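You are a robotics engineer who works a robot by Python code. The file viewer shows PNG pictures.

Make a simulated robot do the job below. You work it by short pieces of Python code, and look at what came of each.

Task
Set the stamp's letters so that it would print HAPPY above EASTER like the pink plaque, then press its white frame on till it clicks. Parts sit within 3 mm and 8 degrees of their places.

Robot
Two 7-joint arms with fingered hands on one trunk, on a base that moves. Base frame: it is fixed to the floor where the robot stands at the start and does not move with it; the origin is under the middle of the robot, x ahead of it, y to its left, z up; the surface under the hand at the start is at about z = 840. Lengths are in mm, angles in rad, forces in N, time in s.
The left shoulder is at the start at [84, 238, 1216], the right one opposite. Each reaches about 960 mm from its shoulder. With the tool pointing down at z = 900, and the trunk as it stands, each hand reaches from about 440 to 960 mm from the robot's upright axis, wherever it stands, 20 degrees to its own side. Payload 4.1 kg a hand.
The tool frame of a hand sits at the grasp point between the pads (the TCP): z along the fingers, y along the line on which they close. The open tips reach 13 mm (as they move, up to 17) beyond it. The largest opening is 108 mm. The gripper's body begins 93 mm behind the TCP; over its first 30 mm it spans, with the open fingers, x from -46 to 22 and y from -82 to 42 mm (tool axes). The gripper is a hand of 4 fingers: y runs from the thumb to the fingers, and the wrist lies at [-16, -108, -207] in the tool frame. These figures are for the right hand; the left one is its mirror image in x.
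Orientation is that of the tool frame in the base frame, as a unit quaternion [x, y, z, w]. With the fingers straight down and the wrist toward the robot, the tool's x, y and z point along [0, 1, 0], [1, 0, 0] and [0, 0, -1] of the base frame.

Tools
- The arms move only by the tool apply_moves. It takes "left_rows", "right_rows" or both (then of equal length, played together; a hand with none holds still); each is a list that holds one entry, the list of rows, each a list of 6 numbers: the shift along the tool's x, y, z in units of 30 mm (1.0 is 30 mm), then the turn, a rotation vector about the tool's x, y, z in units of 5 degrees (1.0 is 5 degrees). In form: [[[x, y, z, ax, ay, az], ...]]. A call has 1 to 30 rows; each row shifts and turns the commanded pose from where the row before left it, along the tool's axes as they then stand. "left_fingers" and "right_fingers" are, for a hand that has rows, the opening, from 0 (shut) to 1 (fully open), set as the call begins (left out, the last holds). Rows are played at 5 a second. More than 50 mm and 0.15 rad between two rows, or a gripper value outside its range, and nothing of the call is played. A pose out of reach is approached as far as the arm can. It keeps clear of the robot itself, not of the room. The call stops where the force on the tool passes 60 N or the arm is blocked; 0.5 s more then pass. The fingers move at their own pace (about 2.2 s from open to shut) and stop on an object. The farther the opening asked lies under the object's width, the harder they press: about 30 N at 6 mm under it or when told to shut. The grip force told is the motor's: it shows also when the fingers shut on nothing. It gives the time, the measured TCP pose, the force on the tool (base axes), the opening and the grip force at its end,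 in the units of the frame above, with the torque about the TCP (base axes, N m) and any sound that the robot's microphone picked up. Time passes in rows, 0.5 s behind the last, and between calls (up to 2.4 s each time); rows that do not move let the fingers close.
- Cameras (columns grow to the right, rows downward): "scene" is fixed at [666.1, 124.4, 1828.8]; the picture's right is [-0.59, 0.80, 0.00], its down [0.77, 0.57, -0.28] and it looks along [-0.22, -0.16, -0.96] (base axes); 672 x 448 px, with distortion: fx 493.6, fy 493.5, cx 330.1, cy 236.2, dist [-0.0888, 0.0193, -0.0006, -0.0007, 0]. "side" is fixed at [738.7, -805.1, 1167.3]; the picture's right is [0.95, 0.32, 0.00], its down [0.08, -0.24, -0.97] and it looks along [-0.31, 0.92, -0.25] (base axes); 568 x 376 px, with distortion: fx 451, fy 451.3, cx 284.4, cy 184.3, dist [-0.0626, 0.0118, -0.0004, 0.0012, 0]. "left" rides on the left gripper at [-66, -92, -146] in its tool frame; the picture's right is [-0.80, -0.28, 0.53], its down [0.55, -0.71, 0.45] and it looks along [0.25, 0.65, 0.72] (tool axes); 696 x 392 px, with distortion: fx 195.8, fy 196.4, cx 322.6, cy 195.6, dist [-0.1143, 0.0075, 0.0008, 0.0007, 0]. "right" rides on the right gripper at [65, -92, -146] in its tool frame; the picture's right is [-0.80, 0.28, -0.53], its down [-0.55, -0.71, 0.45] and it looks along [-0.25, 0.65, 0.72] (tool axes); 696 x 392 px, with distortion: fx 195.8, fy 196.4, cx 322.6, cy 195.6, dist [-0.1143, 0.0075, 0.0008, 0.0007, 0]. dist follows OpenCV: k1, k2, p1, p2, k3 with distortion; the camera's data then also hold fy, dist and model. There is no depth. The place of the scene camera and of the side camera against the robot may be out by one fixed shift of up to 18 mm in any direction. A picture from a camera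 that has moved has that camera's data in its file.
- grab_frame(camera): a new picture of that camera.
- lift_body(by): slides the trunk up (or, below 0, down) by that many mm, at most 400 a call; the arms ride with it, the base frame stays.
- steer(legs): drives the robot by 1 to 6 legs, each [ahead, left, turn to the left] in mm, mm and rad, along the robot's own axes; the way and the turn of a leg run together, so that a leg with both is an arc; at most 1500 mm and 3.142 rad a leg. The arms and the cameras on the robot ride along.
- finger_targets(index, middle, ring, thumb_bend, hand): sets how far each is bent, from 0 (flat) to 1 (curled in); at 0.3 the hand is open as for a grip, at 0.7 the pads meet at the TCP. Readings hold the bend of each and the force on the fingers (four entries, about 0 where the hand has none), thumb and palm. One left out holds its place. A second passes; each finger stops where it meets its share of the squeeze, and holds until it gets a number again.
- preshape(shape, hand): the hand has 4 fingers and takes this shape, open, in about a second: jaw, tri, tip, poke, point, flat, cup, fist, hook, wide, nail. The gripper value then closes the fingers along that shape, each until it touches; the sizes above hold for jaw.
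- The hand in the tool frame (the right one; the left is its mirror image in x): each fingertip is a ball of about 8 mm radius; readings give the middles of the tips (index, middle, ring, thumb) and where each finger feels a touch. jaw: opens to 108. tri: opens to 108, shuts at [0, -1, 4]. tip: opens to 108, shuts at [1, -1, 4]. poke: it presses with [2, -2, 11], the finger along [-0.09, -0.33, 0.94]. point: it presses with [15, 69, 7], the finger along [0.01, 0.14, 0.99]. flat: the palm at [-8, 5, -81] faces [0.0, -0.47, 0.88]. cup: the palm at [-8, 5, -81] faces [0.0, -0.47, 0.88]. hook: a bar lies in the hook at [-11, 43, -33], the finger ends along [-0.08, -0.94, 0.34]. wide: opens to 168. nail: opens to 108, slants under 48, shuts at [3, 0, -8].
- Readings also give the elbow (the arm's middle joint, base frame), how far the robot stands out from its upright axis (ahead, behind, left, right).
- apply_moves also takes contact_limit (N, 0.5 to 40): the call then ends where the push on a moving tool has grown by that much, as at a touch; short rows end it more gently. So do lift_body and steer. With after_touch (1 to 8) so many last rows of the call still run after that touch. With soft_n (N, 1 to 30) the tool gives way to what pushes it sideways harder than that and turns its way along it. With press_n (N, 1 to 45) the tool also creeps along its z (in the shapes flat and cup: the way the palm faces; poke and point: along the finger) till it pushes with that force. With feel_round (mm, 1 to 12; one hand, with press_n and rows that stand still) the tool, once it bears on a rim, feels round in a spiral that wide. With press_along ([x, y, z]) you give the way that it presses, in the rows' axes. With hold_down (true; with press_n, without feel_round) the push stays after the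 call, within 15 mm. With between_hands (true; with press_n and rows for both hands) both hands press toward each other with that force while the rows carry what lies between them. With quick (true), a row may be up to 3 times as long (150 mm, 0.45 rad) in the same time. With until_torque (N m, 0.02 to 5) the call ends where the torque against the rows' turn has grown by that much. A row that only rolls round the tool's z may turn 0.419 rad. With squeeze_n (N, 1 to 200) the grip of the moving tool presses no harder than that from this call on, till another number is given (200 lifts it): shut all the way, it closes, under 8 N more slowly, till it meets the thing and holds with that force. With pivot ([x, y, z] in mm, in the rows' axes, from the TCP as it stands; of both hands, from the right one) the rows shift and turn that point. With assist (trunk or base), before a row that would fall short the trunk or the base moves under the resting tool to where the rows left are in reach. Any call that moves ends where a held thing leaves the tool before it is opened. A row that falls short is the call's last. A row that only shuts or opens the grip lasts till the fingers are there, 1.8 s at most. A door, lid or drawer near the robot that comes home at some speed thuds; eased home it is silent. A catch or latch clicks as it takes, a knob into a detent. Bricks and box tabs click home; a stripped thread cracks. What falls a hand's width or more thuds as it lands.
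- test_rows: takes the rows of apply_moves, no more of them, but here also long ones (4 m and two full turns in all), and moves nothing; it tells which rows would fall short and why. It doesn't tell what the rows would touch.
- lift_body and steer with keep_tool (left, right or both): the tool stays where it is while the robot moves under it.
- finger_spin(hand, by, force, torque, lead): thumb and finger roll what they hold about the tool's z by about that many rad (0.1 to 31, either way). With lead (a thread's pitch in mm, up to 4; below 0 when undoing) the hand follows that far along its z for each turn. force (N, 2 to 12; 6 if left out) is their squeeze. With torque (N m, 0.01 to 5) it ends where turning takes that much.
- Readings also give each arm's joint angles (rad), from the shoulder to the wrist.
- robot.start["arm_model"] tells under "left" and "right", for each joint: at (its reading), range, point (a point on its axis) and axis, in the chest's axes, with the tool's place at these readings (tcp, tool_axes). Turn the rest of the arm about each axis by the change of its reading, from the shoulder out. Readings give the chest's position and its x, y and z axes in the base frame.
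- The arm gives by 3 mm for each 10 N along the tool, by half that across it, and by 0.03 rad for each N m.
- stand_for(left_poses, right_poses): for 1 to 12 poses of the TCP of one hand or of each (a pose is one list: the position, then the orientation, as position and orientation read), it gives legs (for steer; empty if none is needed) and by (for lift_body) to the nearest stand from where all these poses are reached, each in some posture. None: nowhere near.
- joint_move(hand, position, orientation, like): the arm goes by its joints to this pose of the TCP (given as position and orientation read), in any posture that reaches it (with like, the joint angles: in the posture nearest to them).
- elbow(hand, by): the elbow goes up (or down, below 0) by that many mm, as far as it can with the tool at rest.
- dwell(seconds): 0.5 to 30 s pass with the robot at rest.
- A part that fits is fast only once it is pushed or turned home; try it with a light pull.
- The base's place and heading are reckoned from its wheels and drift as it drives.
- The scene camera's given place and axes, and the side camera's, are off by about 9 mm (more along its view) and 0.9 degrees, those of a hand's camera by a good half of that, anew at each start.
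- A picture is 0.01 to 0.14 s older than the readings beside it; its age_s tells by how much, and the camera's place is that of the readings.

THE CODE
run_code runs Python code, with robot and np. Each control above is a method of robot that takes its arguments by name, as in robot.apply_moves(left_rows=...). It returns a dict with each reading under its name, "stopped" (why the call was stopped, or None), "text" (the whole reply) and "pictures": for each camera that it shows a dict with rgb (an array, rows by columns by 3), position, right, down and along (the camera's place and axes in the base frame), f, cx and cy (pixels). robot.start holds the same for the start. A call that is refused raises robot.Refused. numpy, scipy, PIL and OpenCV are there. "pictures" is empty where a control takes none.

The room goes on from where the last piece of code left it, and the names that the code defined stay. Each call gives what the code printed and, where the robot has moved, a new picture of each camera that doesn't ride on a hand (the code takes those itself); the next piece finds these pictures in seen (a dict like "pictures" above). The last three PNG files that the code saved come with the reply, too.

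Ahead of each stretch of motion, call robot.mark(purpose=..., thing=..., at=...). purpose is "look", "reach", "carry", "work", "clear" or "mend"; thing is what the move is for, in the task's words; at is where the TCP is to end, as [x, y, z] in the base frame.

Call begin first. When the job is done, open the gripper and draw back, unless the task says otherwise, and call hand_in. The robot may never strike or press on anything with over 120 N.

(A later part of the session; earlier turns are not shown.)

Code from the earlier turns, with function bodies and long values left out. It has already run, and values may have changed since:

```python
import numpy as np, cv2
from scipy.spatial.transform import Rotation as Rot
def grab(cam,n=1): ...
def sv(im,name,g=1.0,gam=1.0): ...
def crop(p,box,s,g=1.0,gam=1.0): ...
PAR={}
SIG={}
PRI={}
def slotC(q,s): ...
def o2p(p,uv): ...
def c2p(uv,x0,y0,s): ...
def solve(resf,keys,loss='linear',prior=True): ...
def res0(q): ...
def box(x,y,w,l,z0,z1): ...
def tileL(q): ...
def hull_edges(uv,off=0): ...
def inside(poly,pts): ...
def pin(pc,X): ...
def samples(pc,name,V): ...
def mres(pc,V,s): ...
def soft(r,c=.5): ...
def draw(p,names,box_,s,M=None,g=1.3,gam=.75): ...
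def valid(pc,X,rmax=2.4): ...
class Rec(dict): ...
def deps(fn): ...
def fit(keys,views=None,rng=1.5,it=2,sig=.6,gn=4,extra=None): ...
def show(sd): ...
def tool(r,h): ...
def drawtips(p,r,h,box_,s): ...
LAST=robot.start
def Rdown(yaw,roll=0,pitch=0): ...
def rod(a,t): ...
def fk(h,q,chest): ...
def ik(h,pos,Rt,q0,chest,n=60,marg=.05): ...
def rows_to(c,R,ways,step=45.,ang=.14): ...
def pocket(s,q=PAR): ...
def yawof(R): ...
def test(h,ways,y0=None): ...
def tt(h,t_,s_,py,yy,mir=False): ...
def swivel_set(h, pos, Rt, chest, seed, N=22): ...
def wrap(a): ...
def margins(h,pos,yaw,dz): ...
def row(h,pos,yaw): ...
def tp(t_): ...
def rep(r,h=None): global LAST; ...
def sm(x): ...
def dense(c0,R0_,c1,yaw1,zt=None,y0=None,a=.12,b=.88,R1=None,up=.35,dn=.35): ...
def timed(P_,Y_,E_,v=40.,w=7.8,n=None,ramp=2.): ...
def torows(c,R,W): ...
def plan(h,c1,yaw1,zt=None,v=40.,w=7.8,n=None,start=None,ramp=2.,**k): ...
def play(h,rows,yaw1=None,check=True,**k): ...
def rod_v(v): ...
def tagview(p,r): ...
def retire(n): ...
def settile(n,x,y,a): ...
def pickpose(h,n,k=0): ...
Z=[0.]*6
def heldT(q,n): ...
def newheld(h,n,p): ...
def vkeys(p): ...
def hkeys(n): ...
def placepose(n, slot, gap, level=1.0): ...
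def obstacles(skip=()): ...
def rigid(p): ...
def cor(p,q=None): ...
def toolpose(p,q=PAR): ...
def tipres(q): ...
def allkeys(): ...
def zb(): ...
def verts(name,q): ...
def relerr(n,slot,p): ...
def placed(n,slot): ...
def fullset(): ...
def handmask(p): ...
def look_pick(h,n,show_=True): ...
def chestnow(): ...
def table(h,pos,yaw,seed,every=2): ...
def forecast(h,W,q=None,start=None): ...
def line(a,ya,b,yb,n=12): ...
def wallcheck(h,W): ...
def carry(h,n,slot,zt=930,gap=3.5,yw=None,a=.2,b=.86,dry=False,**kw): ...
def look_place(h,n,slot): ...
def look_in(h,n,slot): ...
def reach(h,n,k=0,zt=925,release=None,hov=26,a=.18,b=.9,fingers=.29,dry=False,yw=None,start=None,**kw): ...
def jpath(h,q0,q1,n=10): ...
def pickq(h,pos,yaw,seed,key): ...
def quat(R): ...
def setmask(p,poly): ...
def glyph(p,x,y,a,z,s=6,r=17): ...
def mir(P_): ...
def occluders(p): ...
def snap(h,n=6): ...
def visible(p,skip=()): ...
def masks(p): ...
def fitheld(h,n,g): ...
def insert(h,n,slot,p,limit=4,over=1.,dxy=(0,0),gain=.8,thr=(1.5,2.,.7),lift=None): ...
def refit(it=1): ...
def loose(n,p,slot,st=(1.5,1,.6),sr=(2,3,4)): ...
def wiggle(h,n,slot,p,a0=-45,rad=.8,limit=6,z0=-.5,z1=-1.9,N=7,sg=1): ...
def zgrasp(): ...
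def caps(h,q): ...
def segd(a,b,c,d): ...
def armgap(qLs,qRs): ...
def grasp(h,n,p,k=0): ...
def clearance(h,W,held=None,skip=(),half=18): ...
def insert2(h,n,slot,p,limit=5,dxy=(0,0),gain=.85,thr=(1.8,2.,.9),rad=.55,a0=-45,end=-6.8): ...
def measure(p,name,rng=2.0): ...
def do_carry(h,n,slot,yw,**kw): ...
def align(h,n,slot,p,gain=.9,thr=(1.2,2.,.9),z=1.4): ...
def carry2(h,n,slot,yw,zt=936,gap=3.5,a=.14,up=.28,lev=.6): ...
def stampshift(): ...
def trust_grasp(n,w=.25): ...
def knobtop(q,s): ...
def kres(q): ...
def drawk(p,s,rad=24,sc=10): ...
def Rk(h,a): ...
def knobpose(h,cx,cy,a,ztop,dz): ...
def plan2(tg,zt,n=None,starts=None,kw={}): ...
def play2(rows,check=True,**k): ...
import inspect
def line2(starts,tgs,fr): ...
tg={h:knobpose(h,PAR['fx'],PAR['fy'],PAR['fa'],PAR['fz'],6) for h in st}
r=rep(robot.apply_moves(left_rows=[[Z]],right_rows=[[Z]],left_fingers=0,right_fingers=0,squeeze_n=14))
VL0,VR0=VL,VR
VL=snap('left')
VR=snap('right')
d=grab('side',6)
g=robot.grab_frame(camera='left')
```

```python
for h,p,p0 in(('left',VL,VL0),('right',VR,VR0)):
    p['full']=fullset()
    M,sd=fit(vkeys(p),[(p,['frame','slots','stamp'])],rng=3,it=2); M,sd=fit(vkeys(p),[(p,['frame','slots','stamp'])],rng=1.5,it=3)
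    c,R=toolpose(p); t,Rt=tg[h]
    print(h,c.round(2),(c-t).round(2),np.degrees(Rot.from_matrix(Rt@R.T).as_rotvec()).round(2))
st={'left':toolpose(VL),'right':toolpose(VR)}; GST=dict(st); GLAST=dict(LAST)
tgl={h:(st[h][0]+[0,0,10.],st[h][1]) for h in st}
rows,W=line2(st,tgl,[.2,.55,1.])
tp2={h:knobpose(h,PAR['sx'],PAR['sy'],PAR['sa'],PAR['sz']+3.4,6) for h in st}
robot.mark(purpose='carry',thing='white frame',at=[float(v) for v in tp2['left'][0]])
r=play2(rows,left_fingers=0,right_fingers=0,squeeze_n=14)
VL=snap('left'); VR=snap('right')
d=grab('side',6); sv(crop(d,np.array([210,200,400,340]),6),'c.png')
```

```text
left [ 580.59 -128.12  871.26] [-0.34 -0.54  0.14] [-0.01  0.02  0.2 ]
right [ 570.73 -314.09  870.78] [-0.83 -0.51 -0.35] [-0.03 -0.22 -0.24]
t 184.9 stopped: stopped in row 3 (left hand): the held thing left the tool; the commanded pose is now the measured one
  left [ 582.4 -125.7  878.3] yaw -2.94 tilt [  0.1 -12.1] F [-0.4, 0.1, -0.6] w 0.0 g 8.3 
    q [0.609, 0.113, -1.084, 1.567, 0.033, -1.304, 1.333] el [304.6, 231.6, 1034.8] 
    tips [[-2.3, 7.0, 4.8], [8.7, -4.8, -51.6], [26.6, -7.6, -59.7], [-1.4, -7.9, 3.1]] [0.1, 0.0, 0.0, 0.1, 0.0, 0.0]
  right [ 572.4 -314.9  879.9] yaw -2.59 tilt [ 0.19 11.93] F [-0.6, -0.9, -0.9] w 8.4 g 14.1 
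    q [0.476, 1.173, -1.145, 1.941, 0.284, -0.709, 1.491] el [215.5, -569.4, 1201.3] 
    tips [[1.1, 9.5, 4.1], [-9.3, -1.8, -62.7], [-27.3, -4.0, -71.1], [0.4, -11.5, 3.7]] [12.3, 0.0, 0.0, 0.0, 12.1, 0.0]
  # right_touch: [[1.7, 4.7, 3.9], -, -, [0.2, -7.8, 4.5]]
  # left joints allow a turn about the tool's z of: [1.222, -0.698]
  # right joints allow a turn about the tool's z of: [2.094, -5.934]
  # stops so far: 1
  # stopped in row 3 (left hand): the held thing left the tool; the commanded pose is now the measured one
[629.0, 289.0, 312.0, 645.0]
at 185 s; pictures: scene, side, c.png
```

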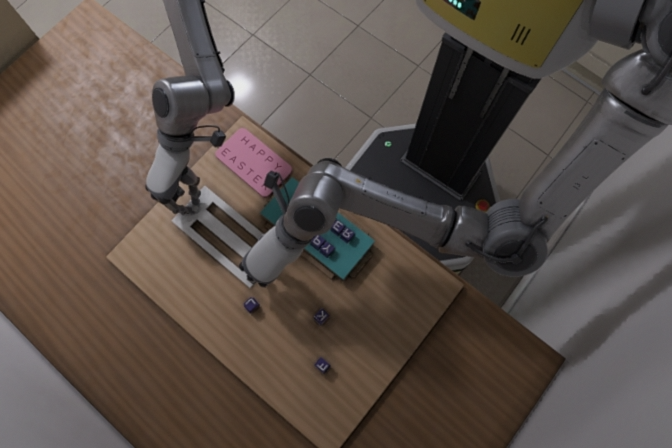

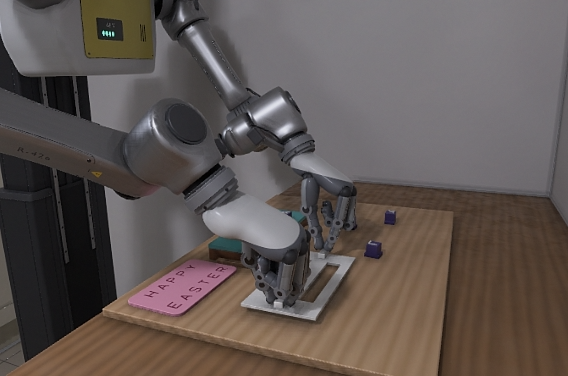

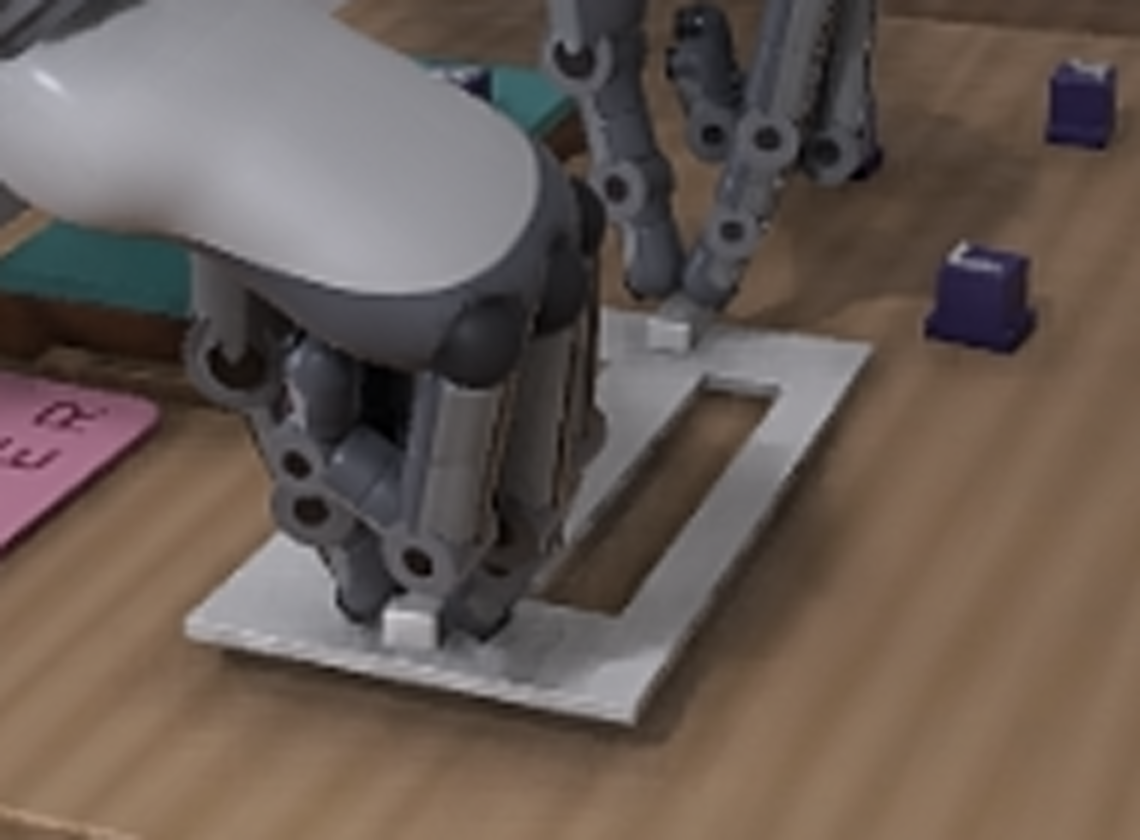

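```python
cur={h:tool(LAST,h) for h in st}; old={h:tool(GLAST,h) for h in st}
rl,_=line2({'left':cur['left']},{'left':(old['left'][0]+[0,0,-1.5],old['left'][1])},[0,0,.25,.65,1.])
rr,_=line2({'right':cur['right']},{'right':(cur['right'][0]+[0,0,-10.],cur['right'][1])},[.15,.4,.7,.92,1.])
robot.mark(purpose='mend',thing='white frame',at=[581.,-127.,868.])
r=play2({**rl,**rr},left_fingers=.2)
d=grab('side',8); sv(crop(d,np.array([230,225,370,335]),8),'c.png')
```

```text
t 186.4 stopped: None
  left [ 580.4 -126.1  877.9] yaw -2.97 tilt [  0.33 -12.19] F [-1.1, 2.5, 14.5] w 23.0 g 0.1 
    q [0.609, 0.11, -1.082, 1.557, 0.037, -1.297, 1.33] el [306.3, 229.9, 1030.2] 
    tips [[0.0, 17.3, 4.4], [8.7, -4.8, -51.6], [26.6, -7.6, -59.7], [0.4, -17.9, 2.4]] [0.1, 0.0, 0.0, 0.1, 15.2, 0.1]
  right [ 570.7 -315.2  869.4] yaw -2.59 tilt [ 0.19 11.93] F [0.2, -2.1, 0.5] w 8.5 g 13.7 
    q [0.464, 1.154, -1.145, 1.915, 0.272, -0.696, 1.489] el [214.0, -566.3, 1193.7] 
    tips [[3.5, 10.0, 3.7], [-9.3, -1.8, -62.7], [-27.3, -4.0, -71.1], [0.4, -11.5, 3.7]] [12.6, 0.0, 0.0, 0.0, 12.2, 0.1]
  # left_touch: [-, -, -, [6.8, -20.0, 11.6]]
  # right_touch: [[1.9, 4.9, 4.0], -, -, [1.0, -7.2, 3.8]]
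  # left joints allow a turn about the tool's z of: [1.222, -0.698]
  # right joints allow a turn about the tool's z of: [2.094, -5.934]
  # stops so far: 1
[628.0, 289.0, 312.0, 643.0]
at 186 s; pictures: scene, side, c.png
```

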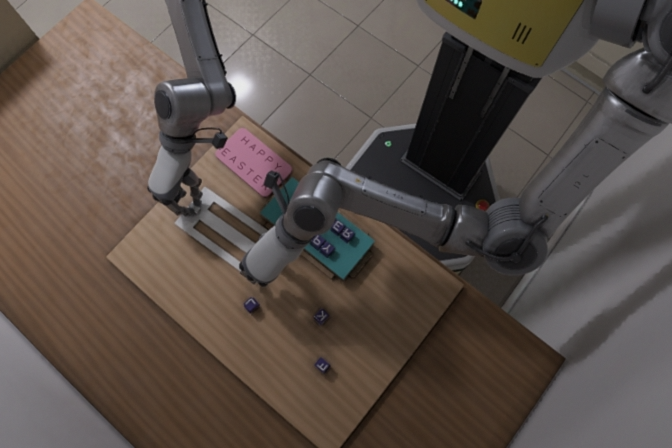

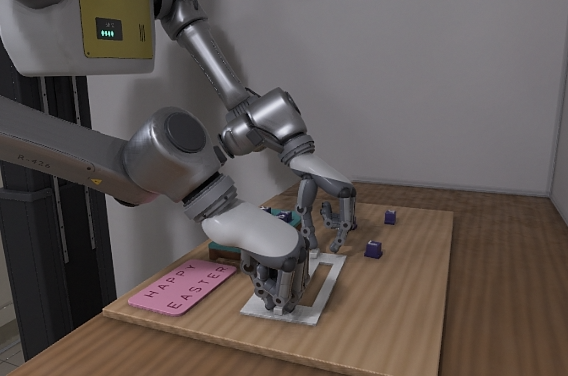

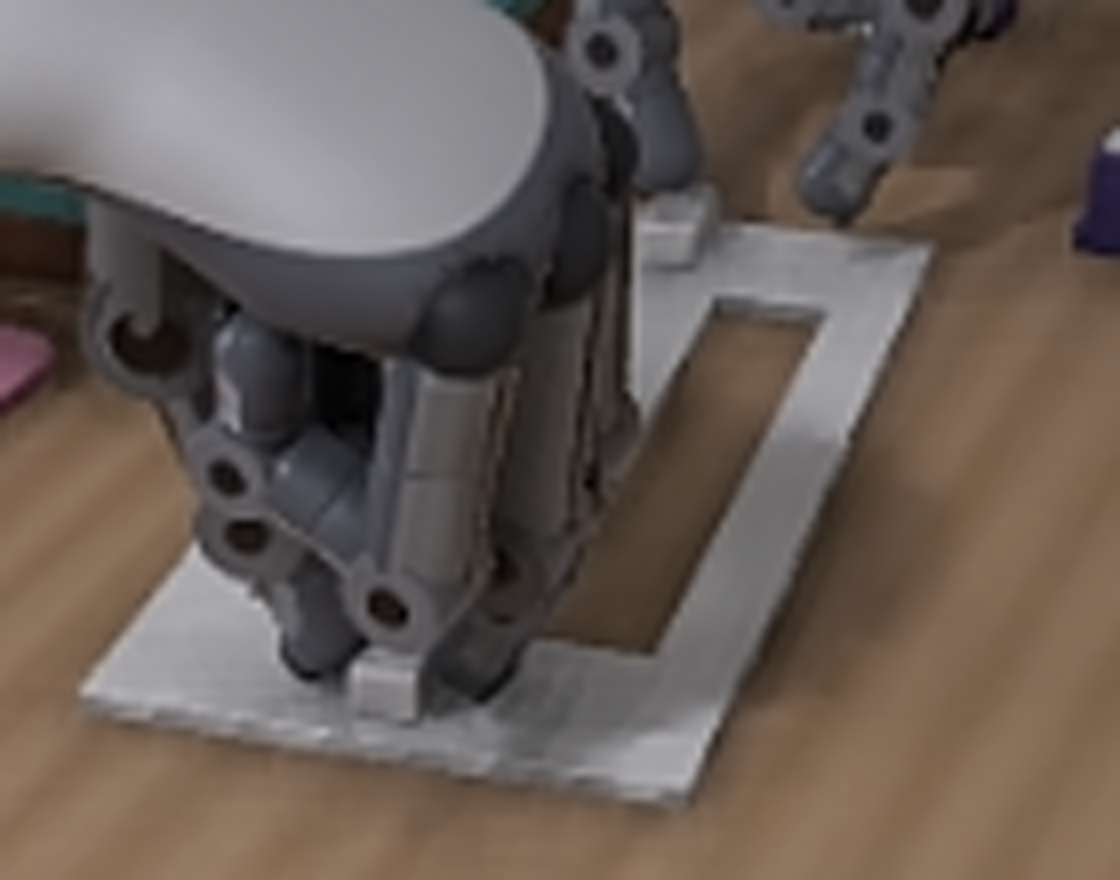

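```python
VL=snap('left'); VR=snap('right')
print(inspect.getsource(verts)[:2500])
F0={k:PAR[k] for k in('fx','fy','fa','fz')}
print({k:(PRI[k],SIG[k]) for k in F0})
PAR['fa']=F0['fa']+4.2; PAR['fx']=F0['fx']-7.5
sv(draw(VL,['frame','slots','stamp'],np.array([150,60,550,392]),3),'a.png')
sv(draw(VR,['frame','slots','stamp'],np.array([70,60,470,392]),3),'b.png')
c,R=tool(LAST,'left'); print(c+R@np.array([6.8,-20.0,11.6]))
for h,T in(('left',[[-1.6,6.2,7.4],[-0.4,-6.4,6.4]]),('right',[[0.6,4.2,4.3],[0.1,-7.2,3.9]])):
    c,R=tool(GLAST,h); print(h,[(c+R@np.array(t)).round(1) for t in T])
```

```text
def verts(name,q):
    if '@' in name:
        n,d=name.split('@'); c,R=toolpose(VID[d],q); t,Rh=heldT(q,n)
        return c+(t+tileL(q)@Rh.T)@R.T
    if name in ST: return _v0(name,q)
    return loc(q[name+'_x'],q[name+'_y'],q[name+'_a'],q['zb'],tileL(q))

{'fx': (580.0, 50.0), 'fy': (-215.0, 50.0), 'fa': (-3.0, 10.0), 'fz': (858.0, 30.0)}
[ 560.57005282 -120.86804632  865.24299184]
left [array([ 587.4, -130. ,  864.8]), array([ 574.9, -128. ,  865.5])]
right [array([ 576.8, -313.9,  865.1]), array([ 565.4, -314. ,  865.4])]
at 186 s; pictures: a.png, b.png
```

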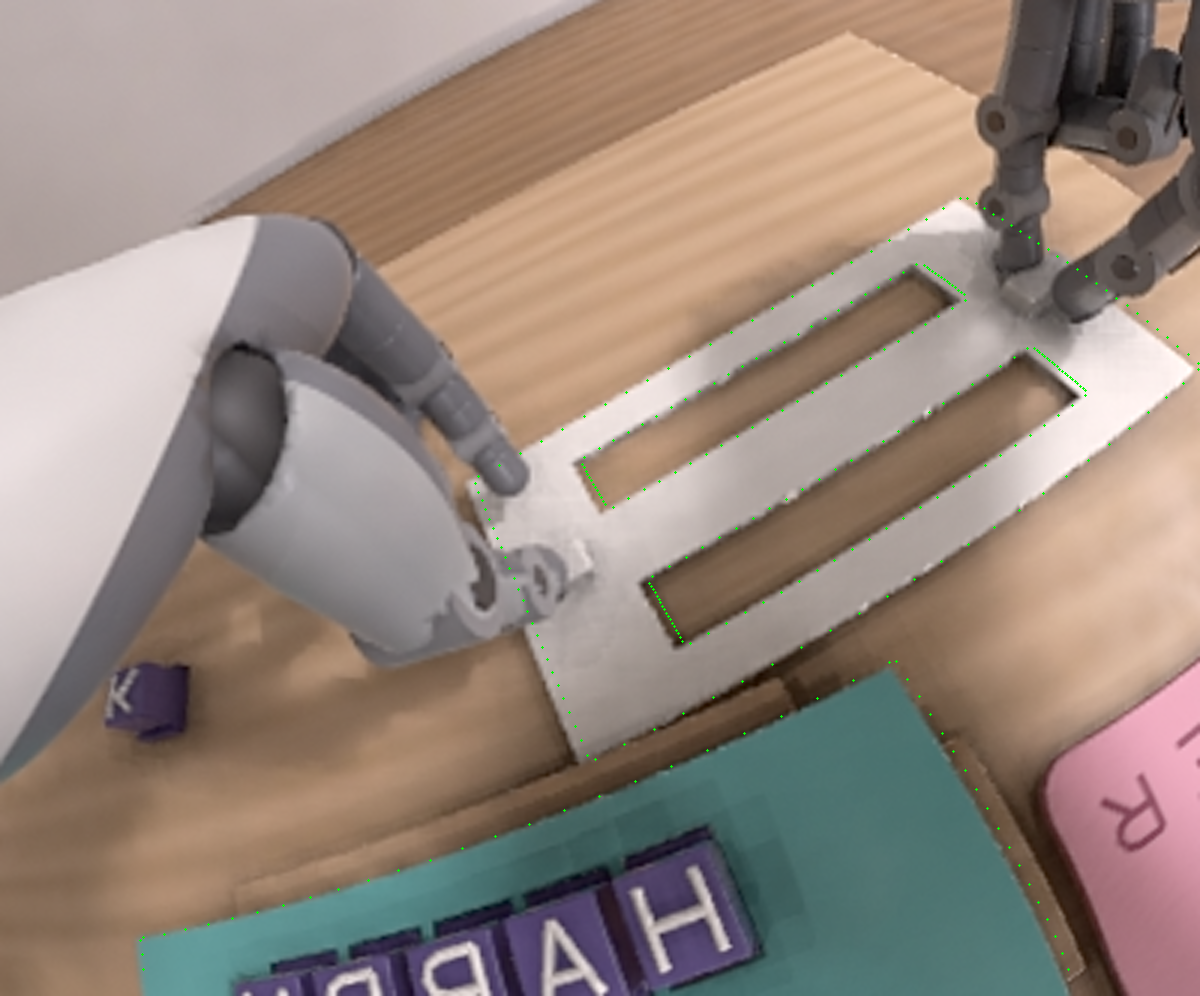

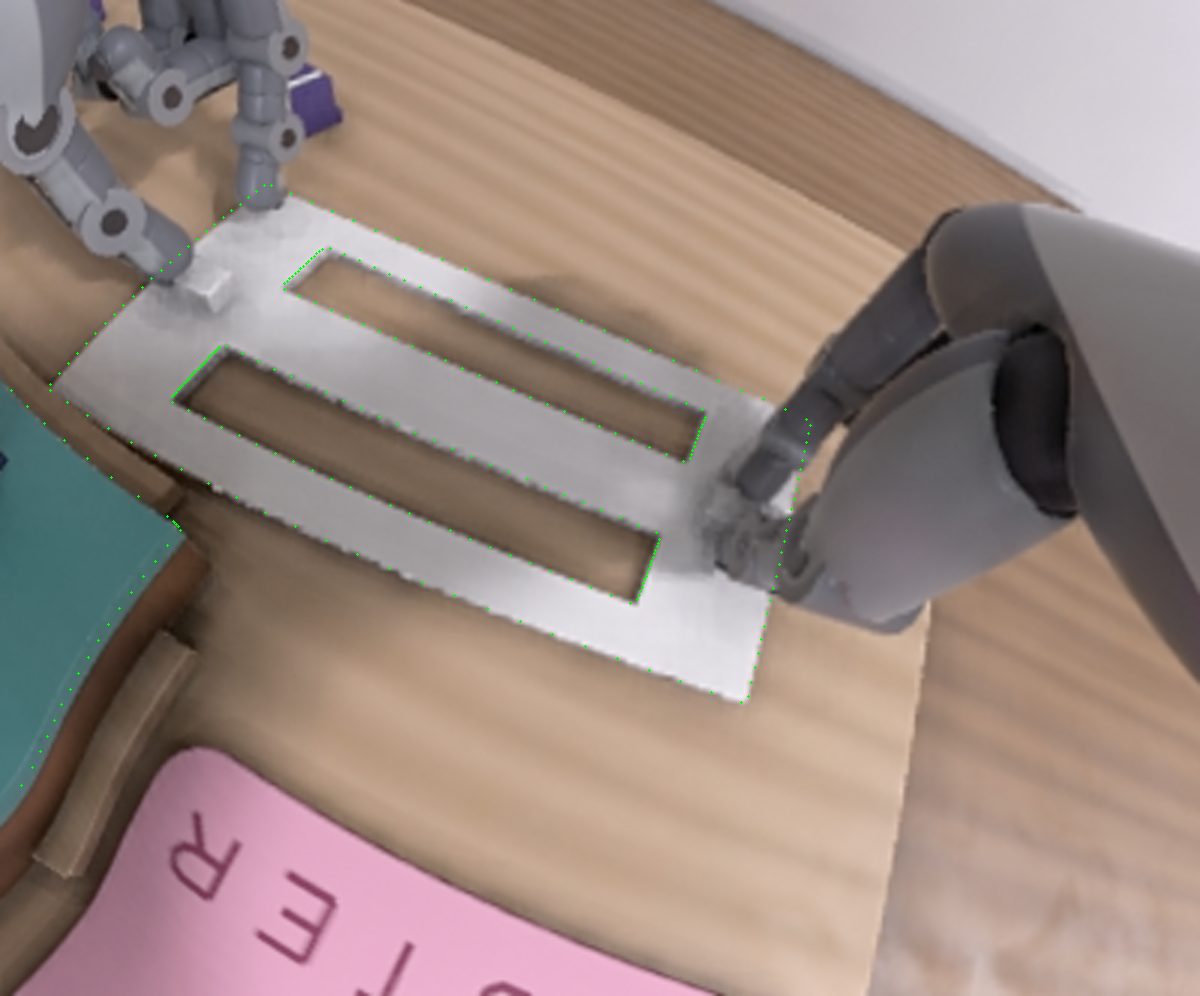

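```python
for p in (VL,VR): p['full']=fullset()
s=grab('scene',8); d=grab('side',8)
print(type(s), s.get('id'), d.get('id'))
vs=[(VL,['frame','slots','stamp']),(VR,['frame','slots','stamp']),(s,['frame','slots']),(d,['frame','slots'])]
keys=vkeys(VL)+vkeys(VR)+['fx','fy','fa']
fit(keys,vs,rng=4,it=2); M,sd=fit(keys,vs,rng=1.5,it=3)
print({k:round(PAR[k],2) for k in F0},F0)
for h,p in(('left',VL),('right',VR)):
    c,R=toolpose(p); t,Rt=knobpose(h,PAR['fx'],PAR['fy'],PAR['fa'],PAR['fz'],6)
    print(h,c.round(2),tool(LAST,h)[0],t.round(2),np.degrees(Rot.from_matrix(Rt@R.T).as_rotvec()).round(2))
sv(draw(VL,['frame','slots','stamp'],np.array([150,60,550,392]),3),'a.png')
sv(draw(VR,['frame','slots','stamp'],np.array([70,60,470,392]),3),'b.png')
sv(draw(s,['frame','slots','stamp'],np.array([160,170,390,300]),5),'c.png')
```

```text
<class 'dict'> None None
{'fx': 568.48, 'fy': -219.18, 'fa': 1.36, 'fz': 861.93} {'fx': 575.4457088624114, 'fy': -220.53694882035282, 'fa': -2.883455139421271, 'fz': 861.9345503151841}
left [ 580.11 -127.5   877.98] [ 580.4 -126.1  877.9] [ 567.07 -126.07  871.12] [ 0.09 -0.39  4.3 ]
right [ 570.48 -313.3   870.52] [ 570.7 -315.2  869.4] [ 571.49 -312.26  871.12] [ 0.03 -0.21  3.98]
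at 186 s; pictures: a.png, b.png, c.png
```

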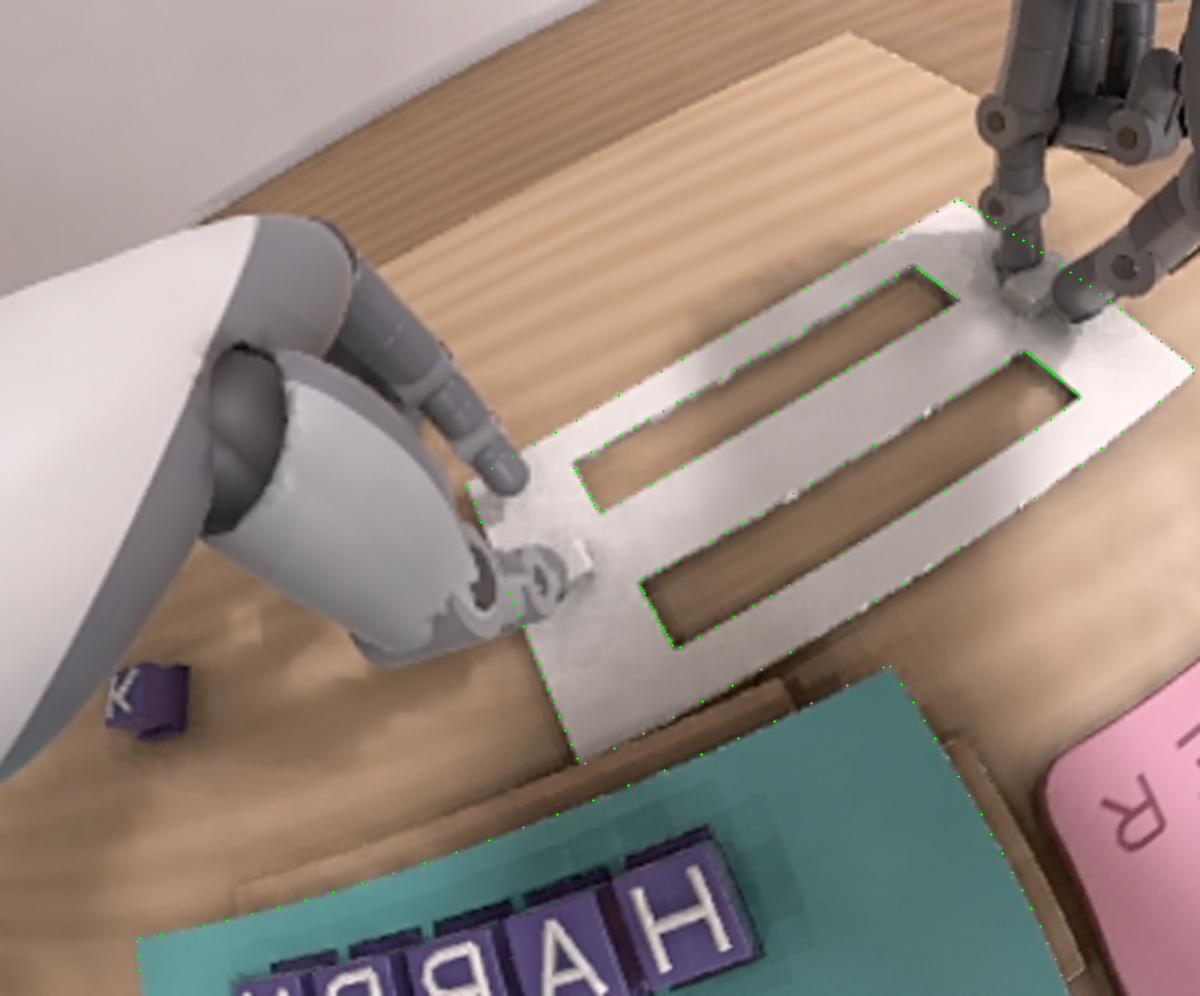

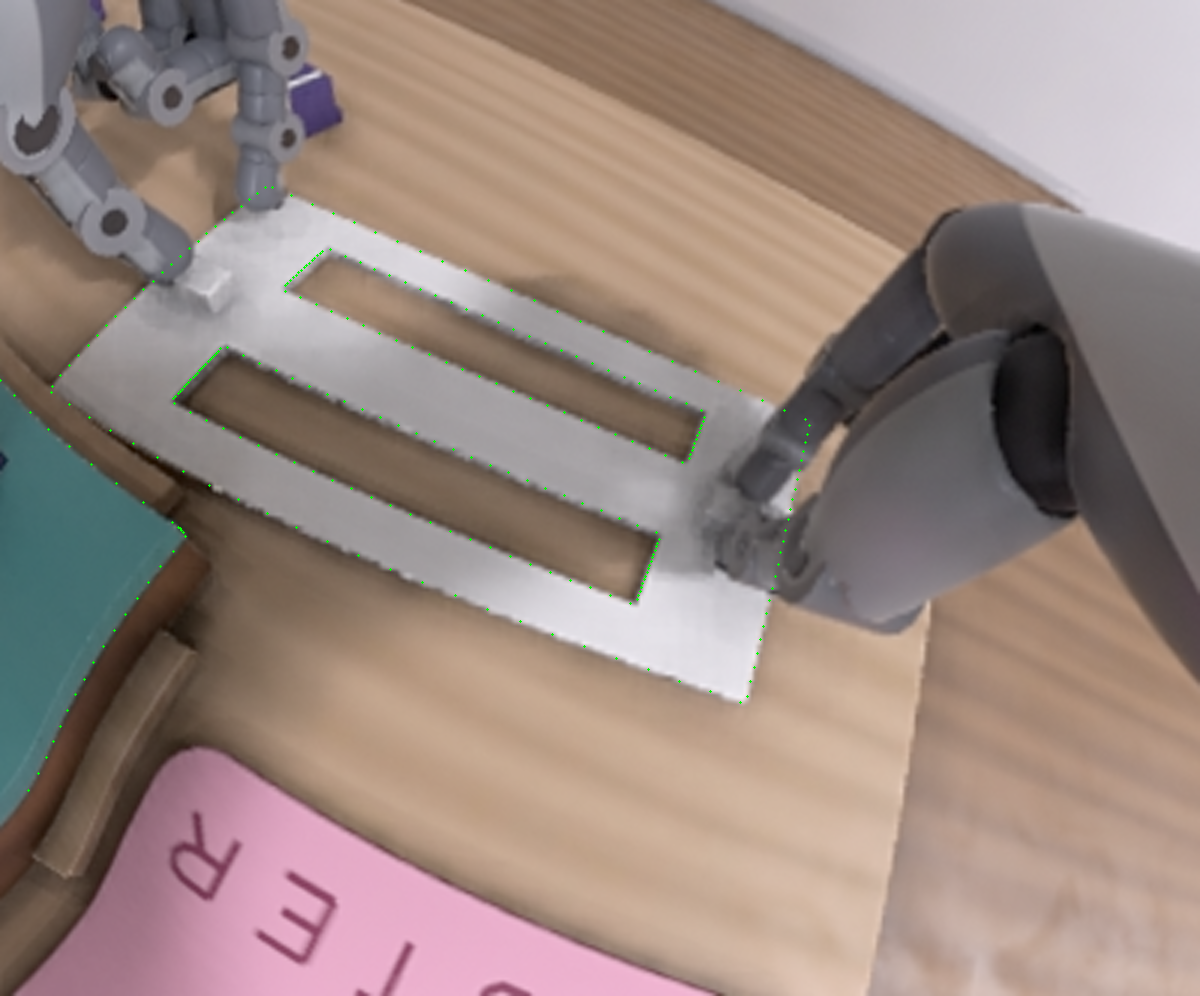

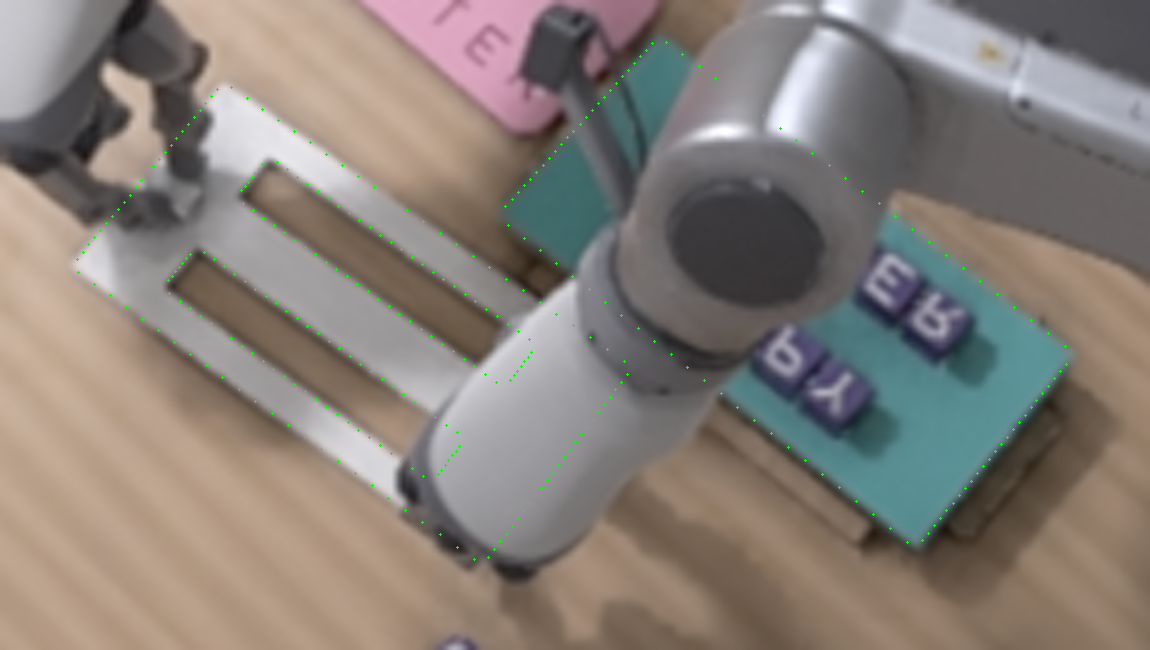

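```python
tg={h:knobpose(h,PAR['fx'],PAR['fy'],PAR['fa'],PAR['fz'],6) for h in st}
cL=np.array([580.4,-127.9,870.]); RL=GST['left'][1]
def path(c,R,t,Rt,fxy,zs):
    rv=Rot.from_matrix(Rt@R.T).as_rotvec()
    return [(np.r_[(c+(t-c)*f)[:2],z],Rot.from_rotvec(rv*f).as_matrix()@R) for f,z in zip(fxy,zs)]
WL=path(cL,RL,*tg['left'],[0,0,0,.1,.45,.85,1.],[874,879,883,884.5,884.5,883,881])
cR,RR=toolpose(VR)
WR=path(cR,RR,*tg['right'],[0,0,0,.1,.45,.85,1.],[cR[2]]*2+[cR[2]+v for v in(.5,1.5,2.5,3,3)])
rows={'left':torows(cL,RL,WL),'right':torows(cR,RR,WR)}
robot.mark(purpose='mend',thing='white frame',at=[float(v) for v in tg['left'][0]])
r=play2(rows,right_fingers=.2)
VL=snap('left'); VR=snap('right')
def measframe(extra=[]):
    for p in (VL,VR): p['full']=fullset()
    s=grab('scene',8); d=grab('side',8)
    vs=[(VL,['frame','slots','stamp']),(VR,['frame','slots','stamp']),(s,['frame','slots']),(d,['frame','slots'])]
    keys=vkeys(VL)+vkeys(VR)+['fx','fy','fa']+extra
    fit(keys,vs,rng=4,it=2); M,sd=fit(keys,vs,rng=1.5,it=3)
    print({k:round(PAR[k],2) for k in F0})
    for h,p in(('left',VL),('right',VR)):
        c,R=toolpose(p); t,Rt=knobpose(h,PAR['fx'],PAR['fy'],PAR['fa'],PAR['fz'],6)
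        print(h,c.round(2),tool(LAST,h)[0],'to knob',(t-c).round(2),np.degrees(Rot.from_matrix(Rt@R.T).as_rotvec()).round(2))
    sv(draw(VL,['frame','slots','stamp'],np.array([150,60,550,392]),3),'a.png')
    sv(draw(VR,['frame','slots','stamp'],np.array([70,60,470,392]),3),'b.png')
    sv(crop(d,np.array([230,225,370,335]),8),'c.png')
measframe()
```

```text
t 188.3 stopped: None
  left [ 566.8 -124.8  882.5] yaw 1.13 tilt [  0.12 -12.34] F [0.3, -0.2, -0.2] w 22.9 g 0.0 
    q [0.569, 0.091, -1.082, 1.6, -0.033, -1.372, 1.388] el [290.1, 226.0, 1022.1] 
    tips [[0.0, 17.3, 4.4], [8.7, -4.8, -51.6], [26.6, -7.6, -59.7], [0.9, -20.4, 2.6]] [0.0, 0.0, 0.1, 0.1, 0.1, 0.0]
  right [ 573.1 -312.2  870.4] yaw 1.43 tilt [-0.31 12.01] F [-0.2, 0.2, -0.6] w 24.0 g 0.0 
    q [0.485, 1.171, -1.166, 1.911, 0.298, -0.637, 1.428] el [213.9, -568.4, 1202.4] 
    tips [[-0.1, 19.4, 3.7], [-10.7, -4.0, -52.0], [-26.9, -7.0, -59.5], [-1.6, -19.5, 3.0]] [0.0, 0.0, 0.0, 0.0, 0.1, 0.0]
  # left joints allow a turn about the tool's z of: [1.396, -0.698]
  # right joints allow a turn about the tool's z of: [2.094, -5.934]
  # stops so far: 1
[620.0, 289.0, 309.0, 645.0]
{'fx': 568.78, 'fy': -218.75, 'fa': 1.57, 'fz': 861.93}
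left [ 566.16 -126.66  882.1 ] [ 566.8 -124.8  882.5] to knob [  0.87   1.01 -10.98] [ 0.35 -0.16  0.36]
right [ 572.38 -311.88  872.64] [ 573.1 -312.2  870.4] to knob [-0.24  0.07 -1.52] [-0.03  0.17  0.09]
at 188 s; pictures: scene, side, a.png, b.png, c.png
```

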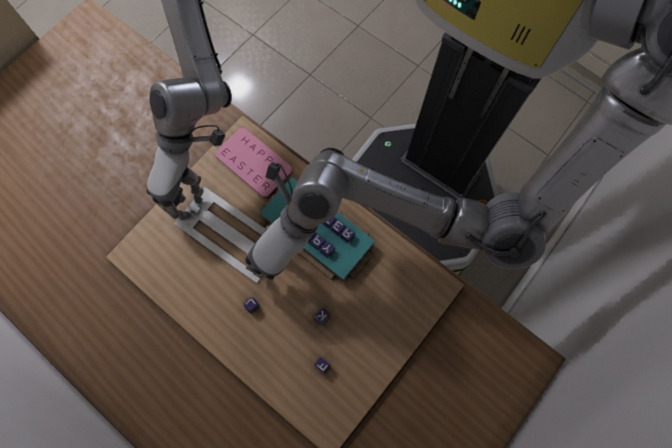

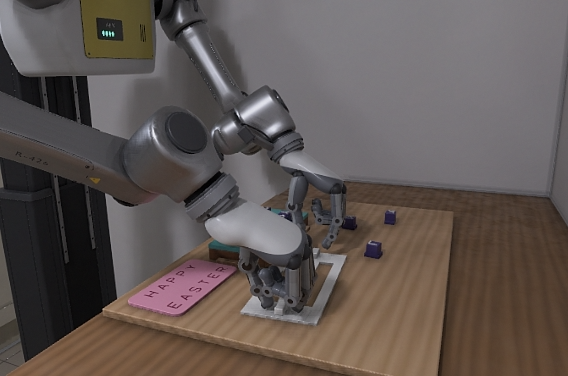

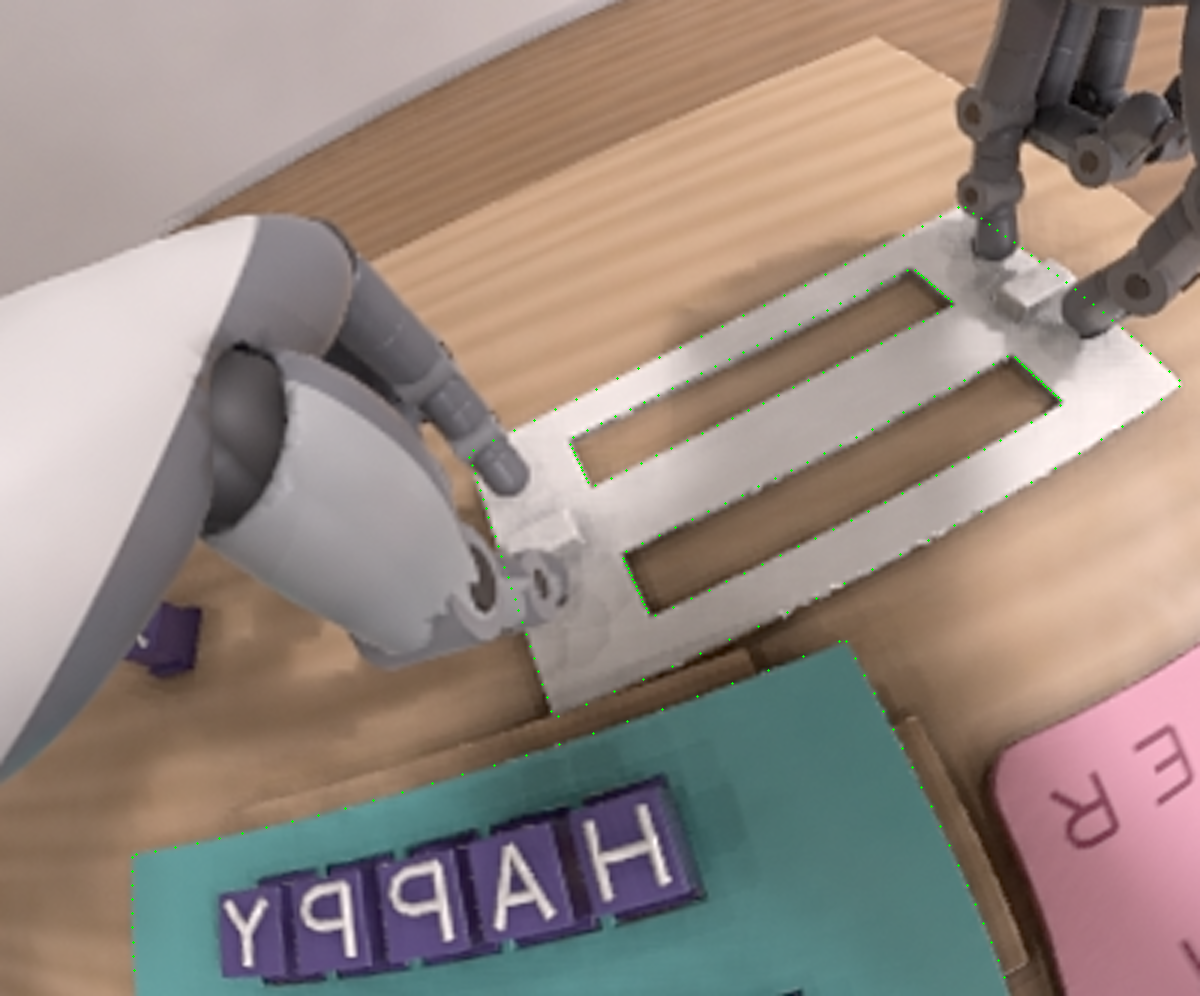

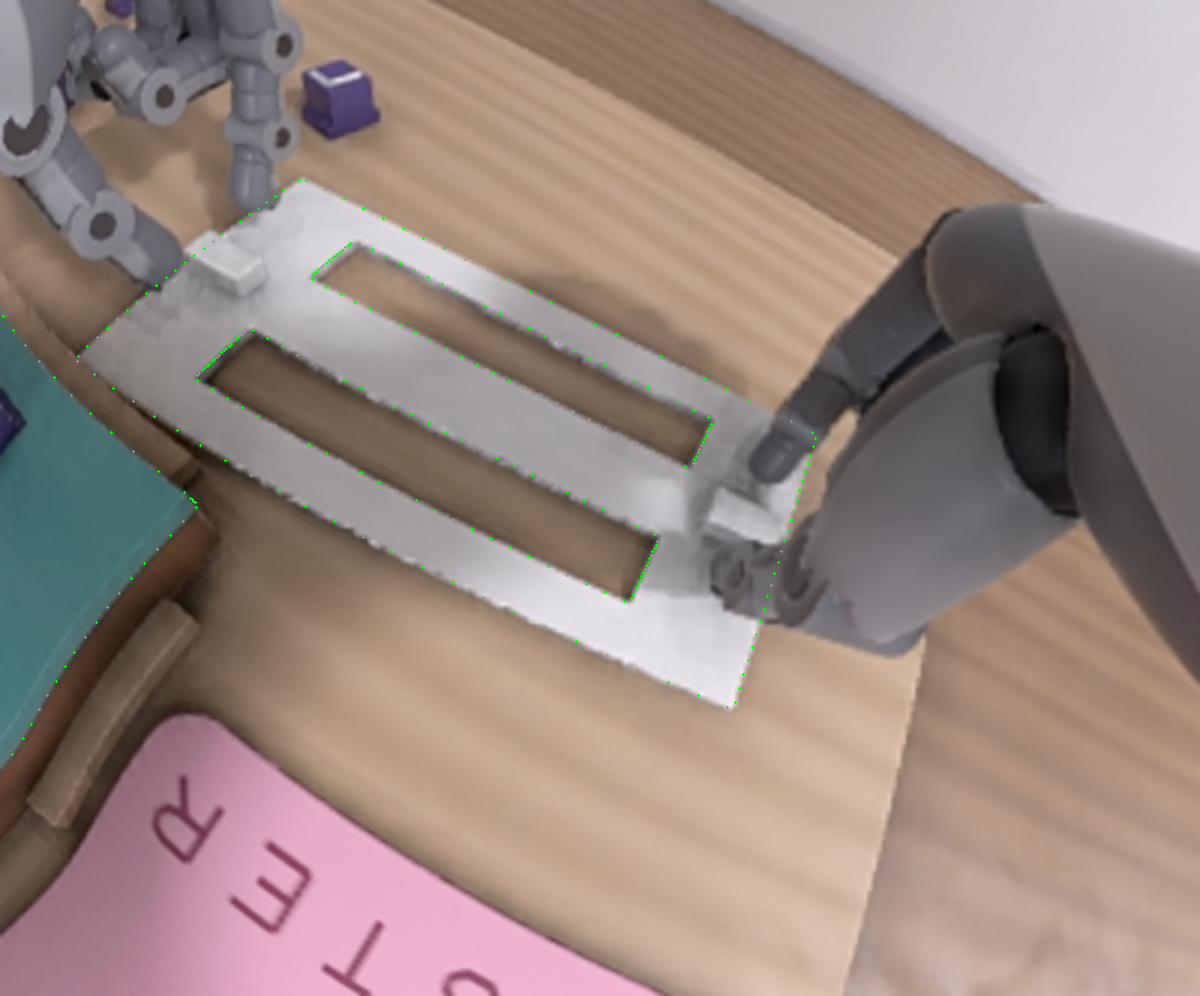

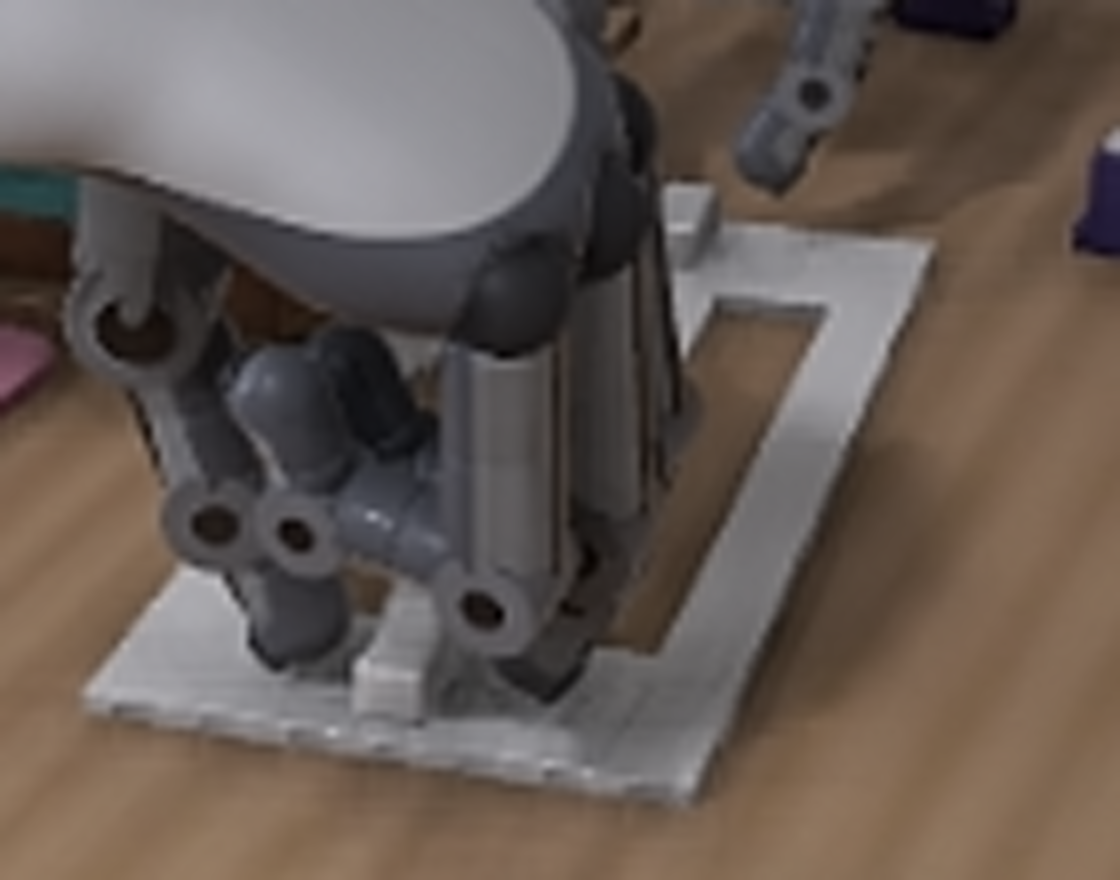

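```python
rows={}
for h,p in(('left',VL),('right',VR)):
    c,R=toolpose(p); t,Rt=knobpose(h,PAR['fx'],PAR['fy'],PAR['fa'],PAR['fz'],3.2)
    dl=R.T@(t-c); rv=np.degrees(Rot.from_matrix(R.T@Rt).as_rotvec()); print(h,dl.round(2),rv.round(2))
    one=[float(v) for v in np.r_[dl[:2]/30,0,rv/5]]
    rows[h]=[one if h=='right' else [v/2 for v in one], Z if h=='right' else [v/2 for v in one]]+[Z]*4
r=play2(rows,press_n=2)
print(r['text'])
VL=snap('left'); VR=snap('right'); measframe()
```

```text
left [ 3.91  0.93 13.25] [-0.24  0.34 -0.32]
right [-0.83 -0.25  4.24] [ 0.19 -0.02 -0.05]
t 190.0 stopped: None
  left [ 567.4 -121.   877.1] yaw 1.50 tilt [ -0.33 -12.02] F [0.4, 0.9, -0.6] w 22.9 g 0.1 
    q [0.564, 0.093, -1.086, 1.588, -0.047, -1.363, 1.393] el [289.0, 226.2, 1022.2] 
    tips [[0.0, 17.3, 4.4], [8.7, -4.8, -51.6], [26.6, -7.6, -59.7], [0.9, -20.4, 2.6]] [0.0, 0.1, 0.0, 0.0, 0.0, 0.0]
  right [ 573.2 -313.5  869.2] yaw 1.44 tilt [-0.23 11.93] F [-1.1, -0.8, 5.1] w 20.7 g 0.0 
    q [0.483, 1.169, -1.166, 1.906, 0.3, -0.635, 1.426] el [216.8, -568.9, 1200.1] 
    tips [[-0.1, 19.4, 3.7], [-10.5, -4.0, -50.2], [-26.9, -7.0, -59.5], [-0.9, -18.3, 4.2]] [0.0, 0.0, 0.1, 0.1, 4.4, 0.0]
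  # right_touch: [-, -, -, [-7.7, -20.2, 13.0]]
  # left joints allow a turn about the tool's z of: [1.396, -0.524]
  # right joints allow a turn about the tool's z of: [2.094, -5.934]
  # stops so far: 1
[620.0, 289.0, 310.0, 644.0]
t: 190.0
left_position: [567.4, -121.0, 877.1]
left_orientation: [0.694, 0.712, -0.071, 0.077]
left_ft_force: [0.4, 0.9, -0.6]
left_mean force: [0.02, 0.02, 0.23]
left_wrist_torque: [0.03, -0.01, -0.02]
left_gripper_width: 22.9
left_grip_force: 0.1
left_shape: tip
left_bend: [0.62, 0.93, 0.95, 0.61]
left_finger forces: [0.0, 0.1, 0.0, 0.0, 0.0, 0.0]
left_fingertips: [[0.0, 17.3, 4.4], [8.7, -4.8, -51.6], [26.6, -7.6, -59.7], [0.9, -20.4, 2.6]]
left_joint angles: [0.564, 0.093, -1.086, 1.588, -0.047, -1.363, 1.393]
left_elbow: [289.0, 226.2, 1022.2]
right_position: [573.2, -313.5, 869.2]
right_orientation: [0.694, 0.712, 0.074, -0.073]
right_ft_force: [-1.1, -0.8, 5.1]
right_mean force: [-0.44, 0.18, 2.0]
right_wrist_torque: [0.0, 0.1, -0.03]
right_gripper_width: 20.7
right_grip_force: 0.0
right_shape: tip
right_bend: [0.61, 0.93, 0.95, 0.63]
right_finger forces: [0.0, 0.0, 0.1, 0.1, 4.4, 0.0]
right_fingertips: [[-0.1, 19.4, 3.7], [-10.5, -4.0, -50.2], [-26.9, -7.0, -59.5], [-0.9, -18.3, 4.2]]
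right_touch: [-, -, -, [-7.7, -20.2, 13.0]]
right_joint angles: [0.483, 1.169, -1.166, 1.906, 0.3, -0.635, 1.426]
right_elbow: [216.8, -568.9, 1200.1]
left joints allow a turn about the tool's z of: [1.396, -0.524]
right joints allow a turn about the tool's z of: [2.094, -5.934]
trunk travel left (down, up): [-846.0, 94.0]
robot x, y, heading: [-6.2, -2.5, -0.001]
stands out: [620.0, 289.0, 310.0, 644.0]
chest position: [3.9, -2.9, 1339.3]
chest axes: [[1.0, 0.0, -0.0028], [0.0, 1.0, 0.0017], [0.0028, -0.0017, 1.0]]
stops so far: 1
{'fx': 568.8, 'fy': -218.84, 'fa': 1.58, 'fz': 861.93}
left [ 567.63 -122.89  877.55] [ 567.4 -121.   877.1] to knob [-0.59 -2.84 -6.43] [ 0.    0.2  -0.09]
right [ 572.03 -312.15  871.44] [ 573.2 -313.5  869.2] to knob [ 0.14  0.25 -0.32] [0.07 0.11 0.14]
at 190 s; pictures: scene, side, a.png, b.png, c.png
```

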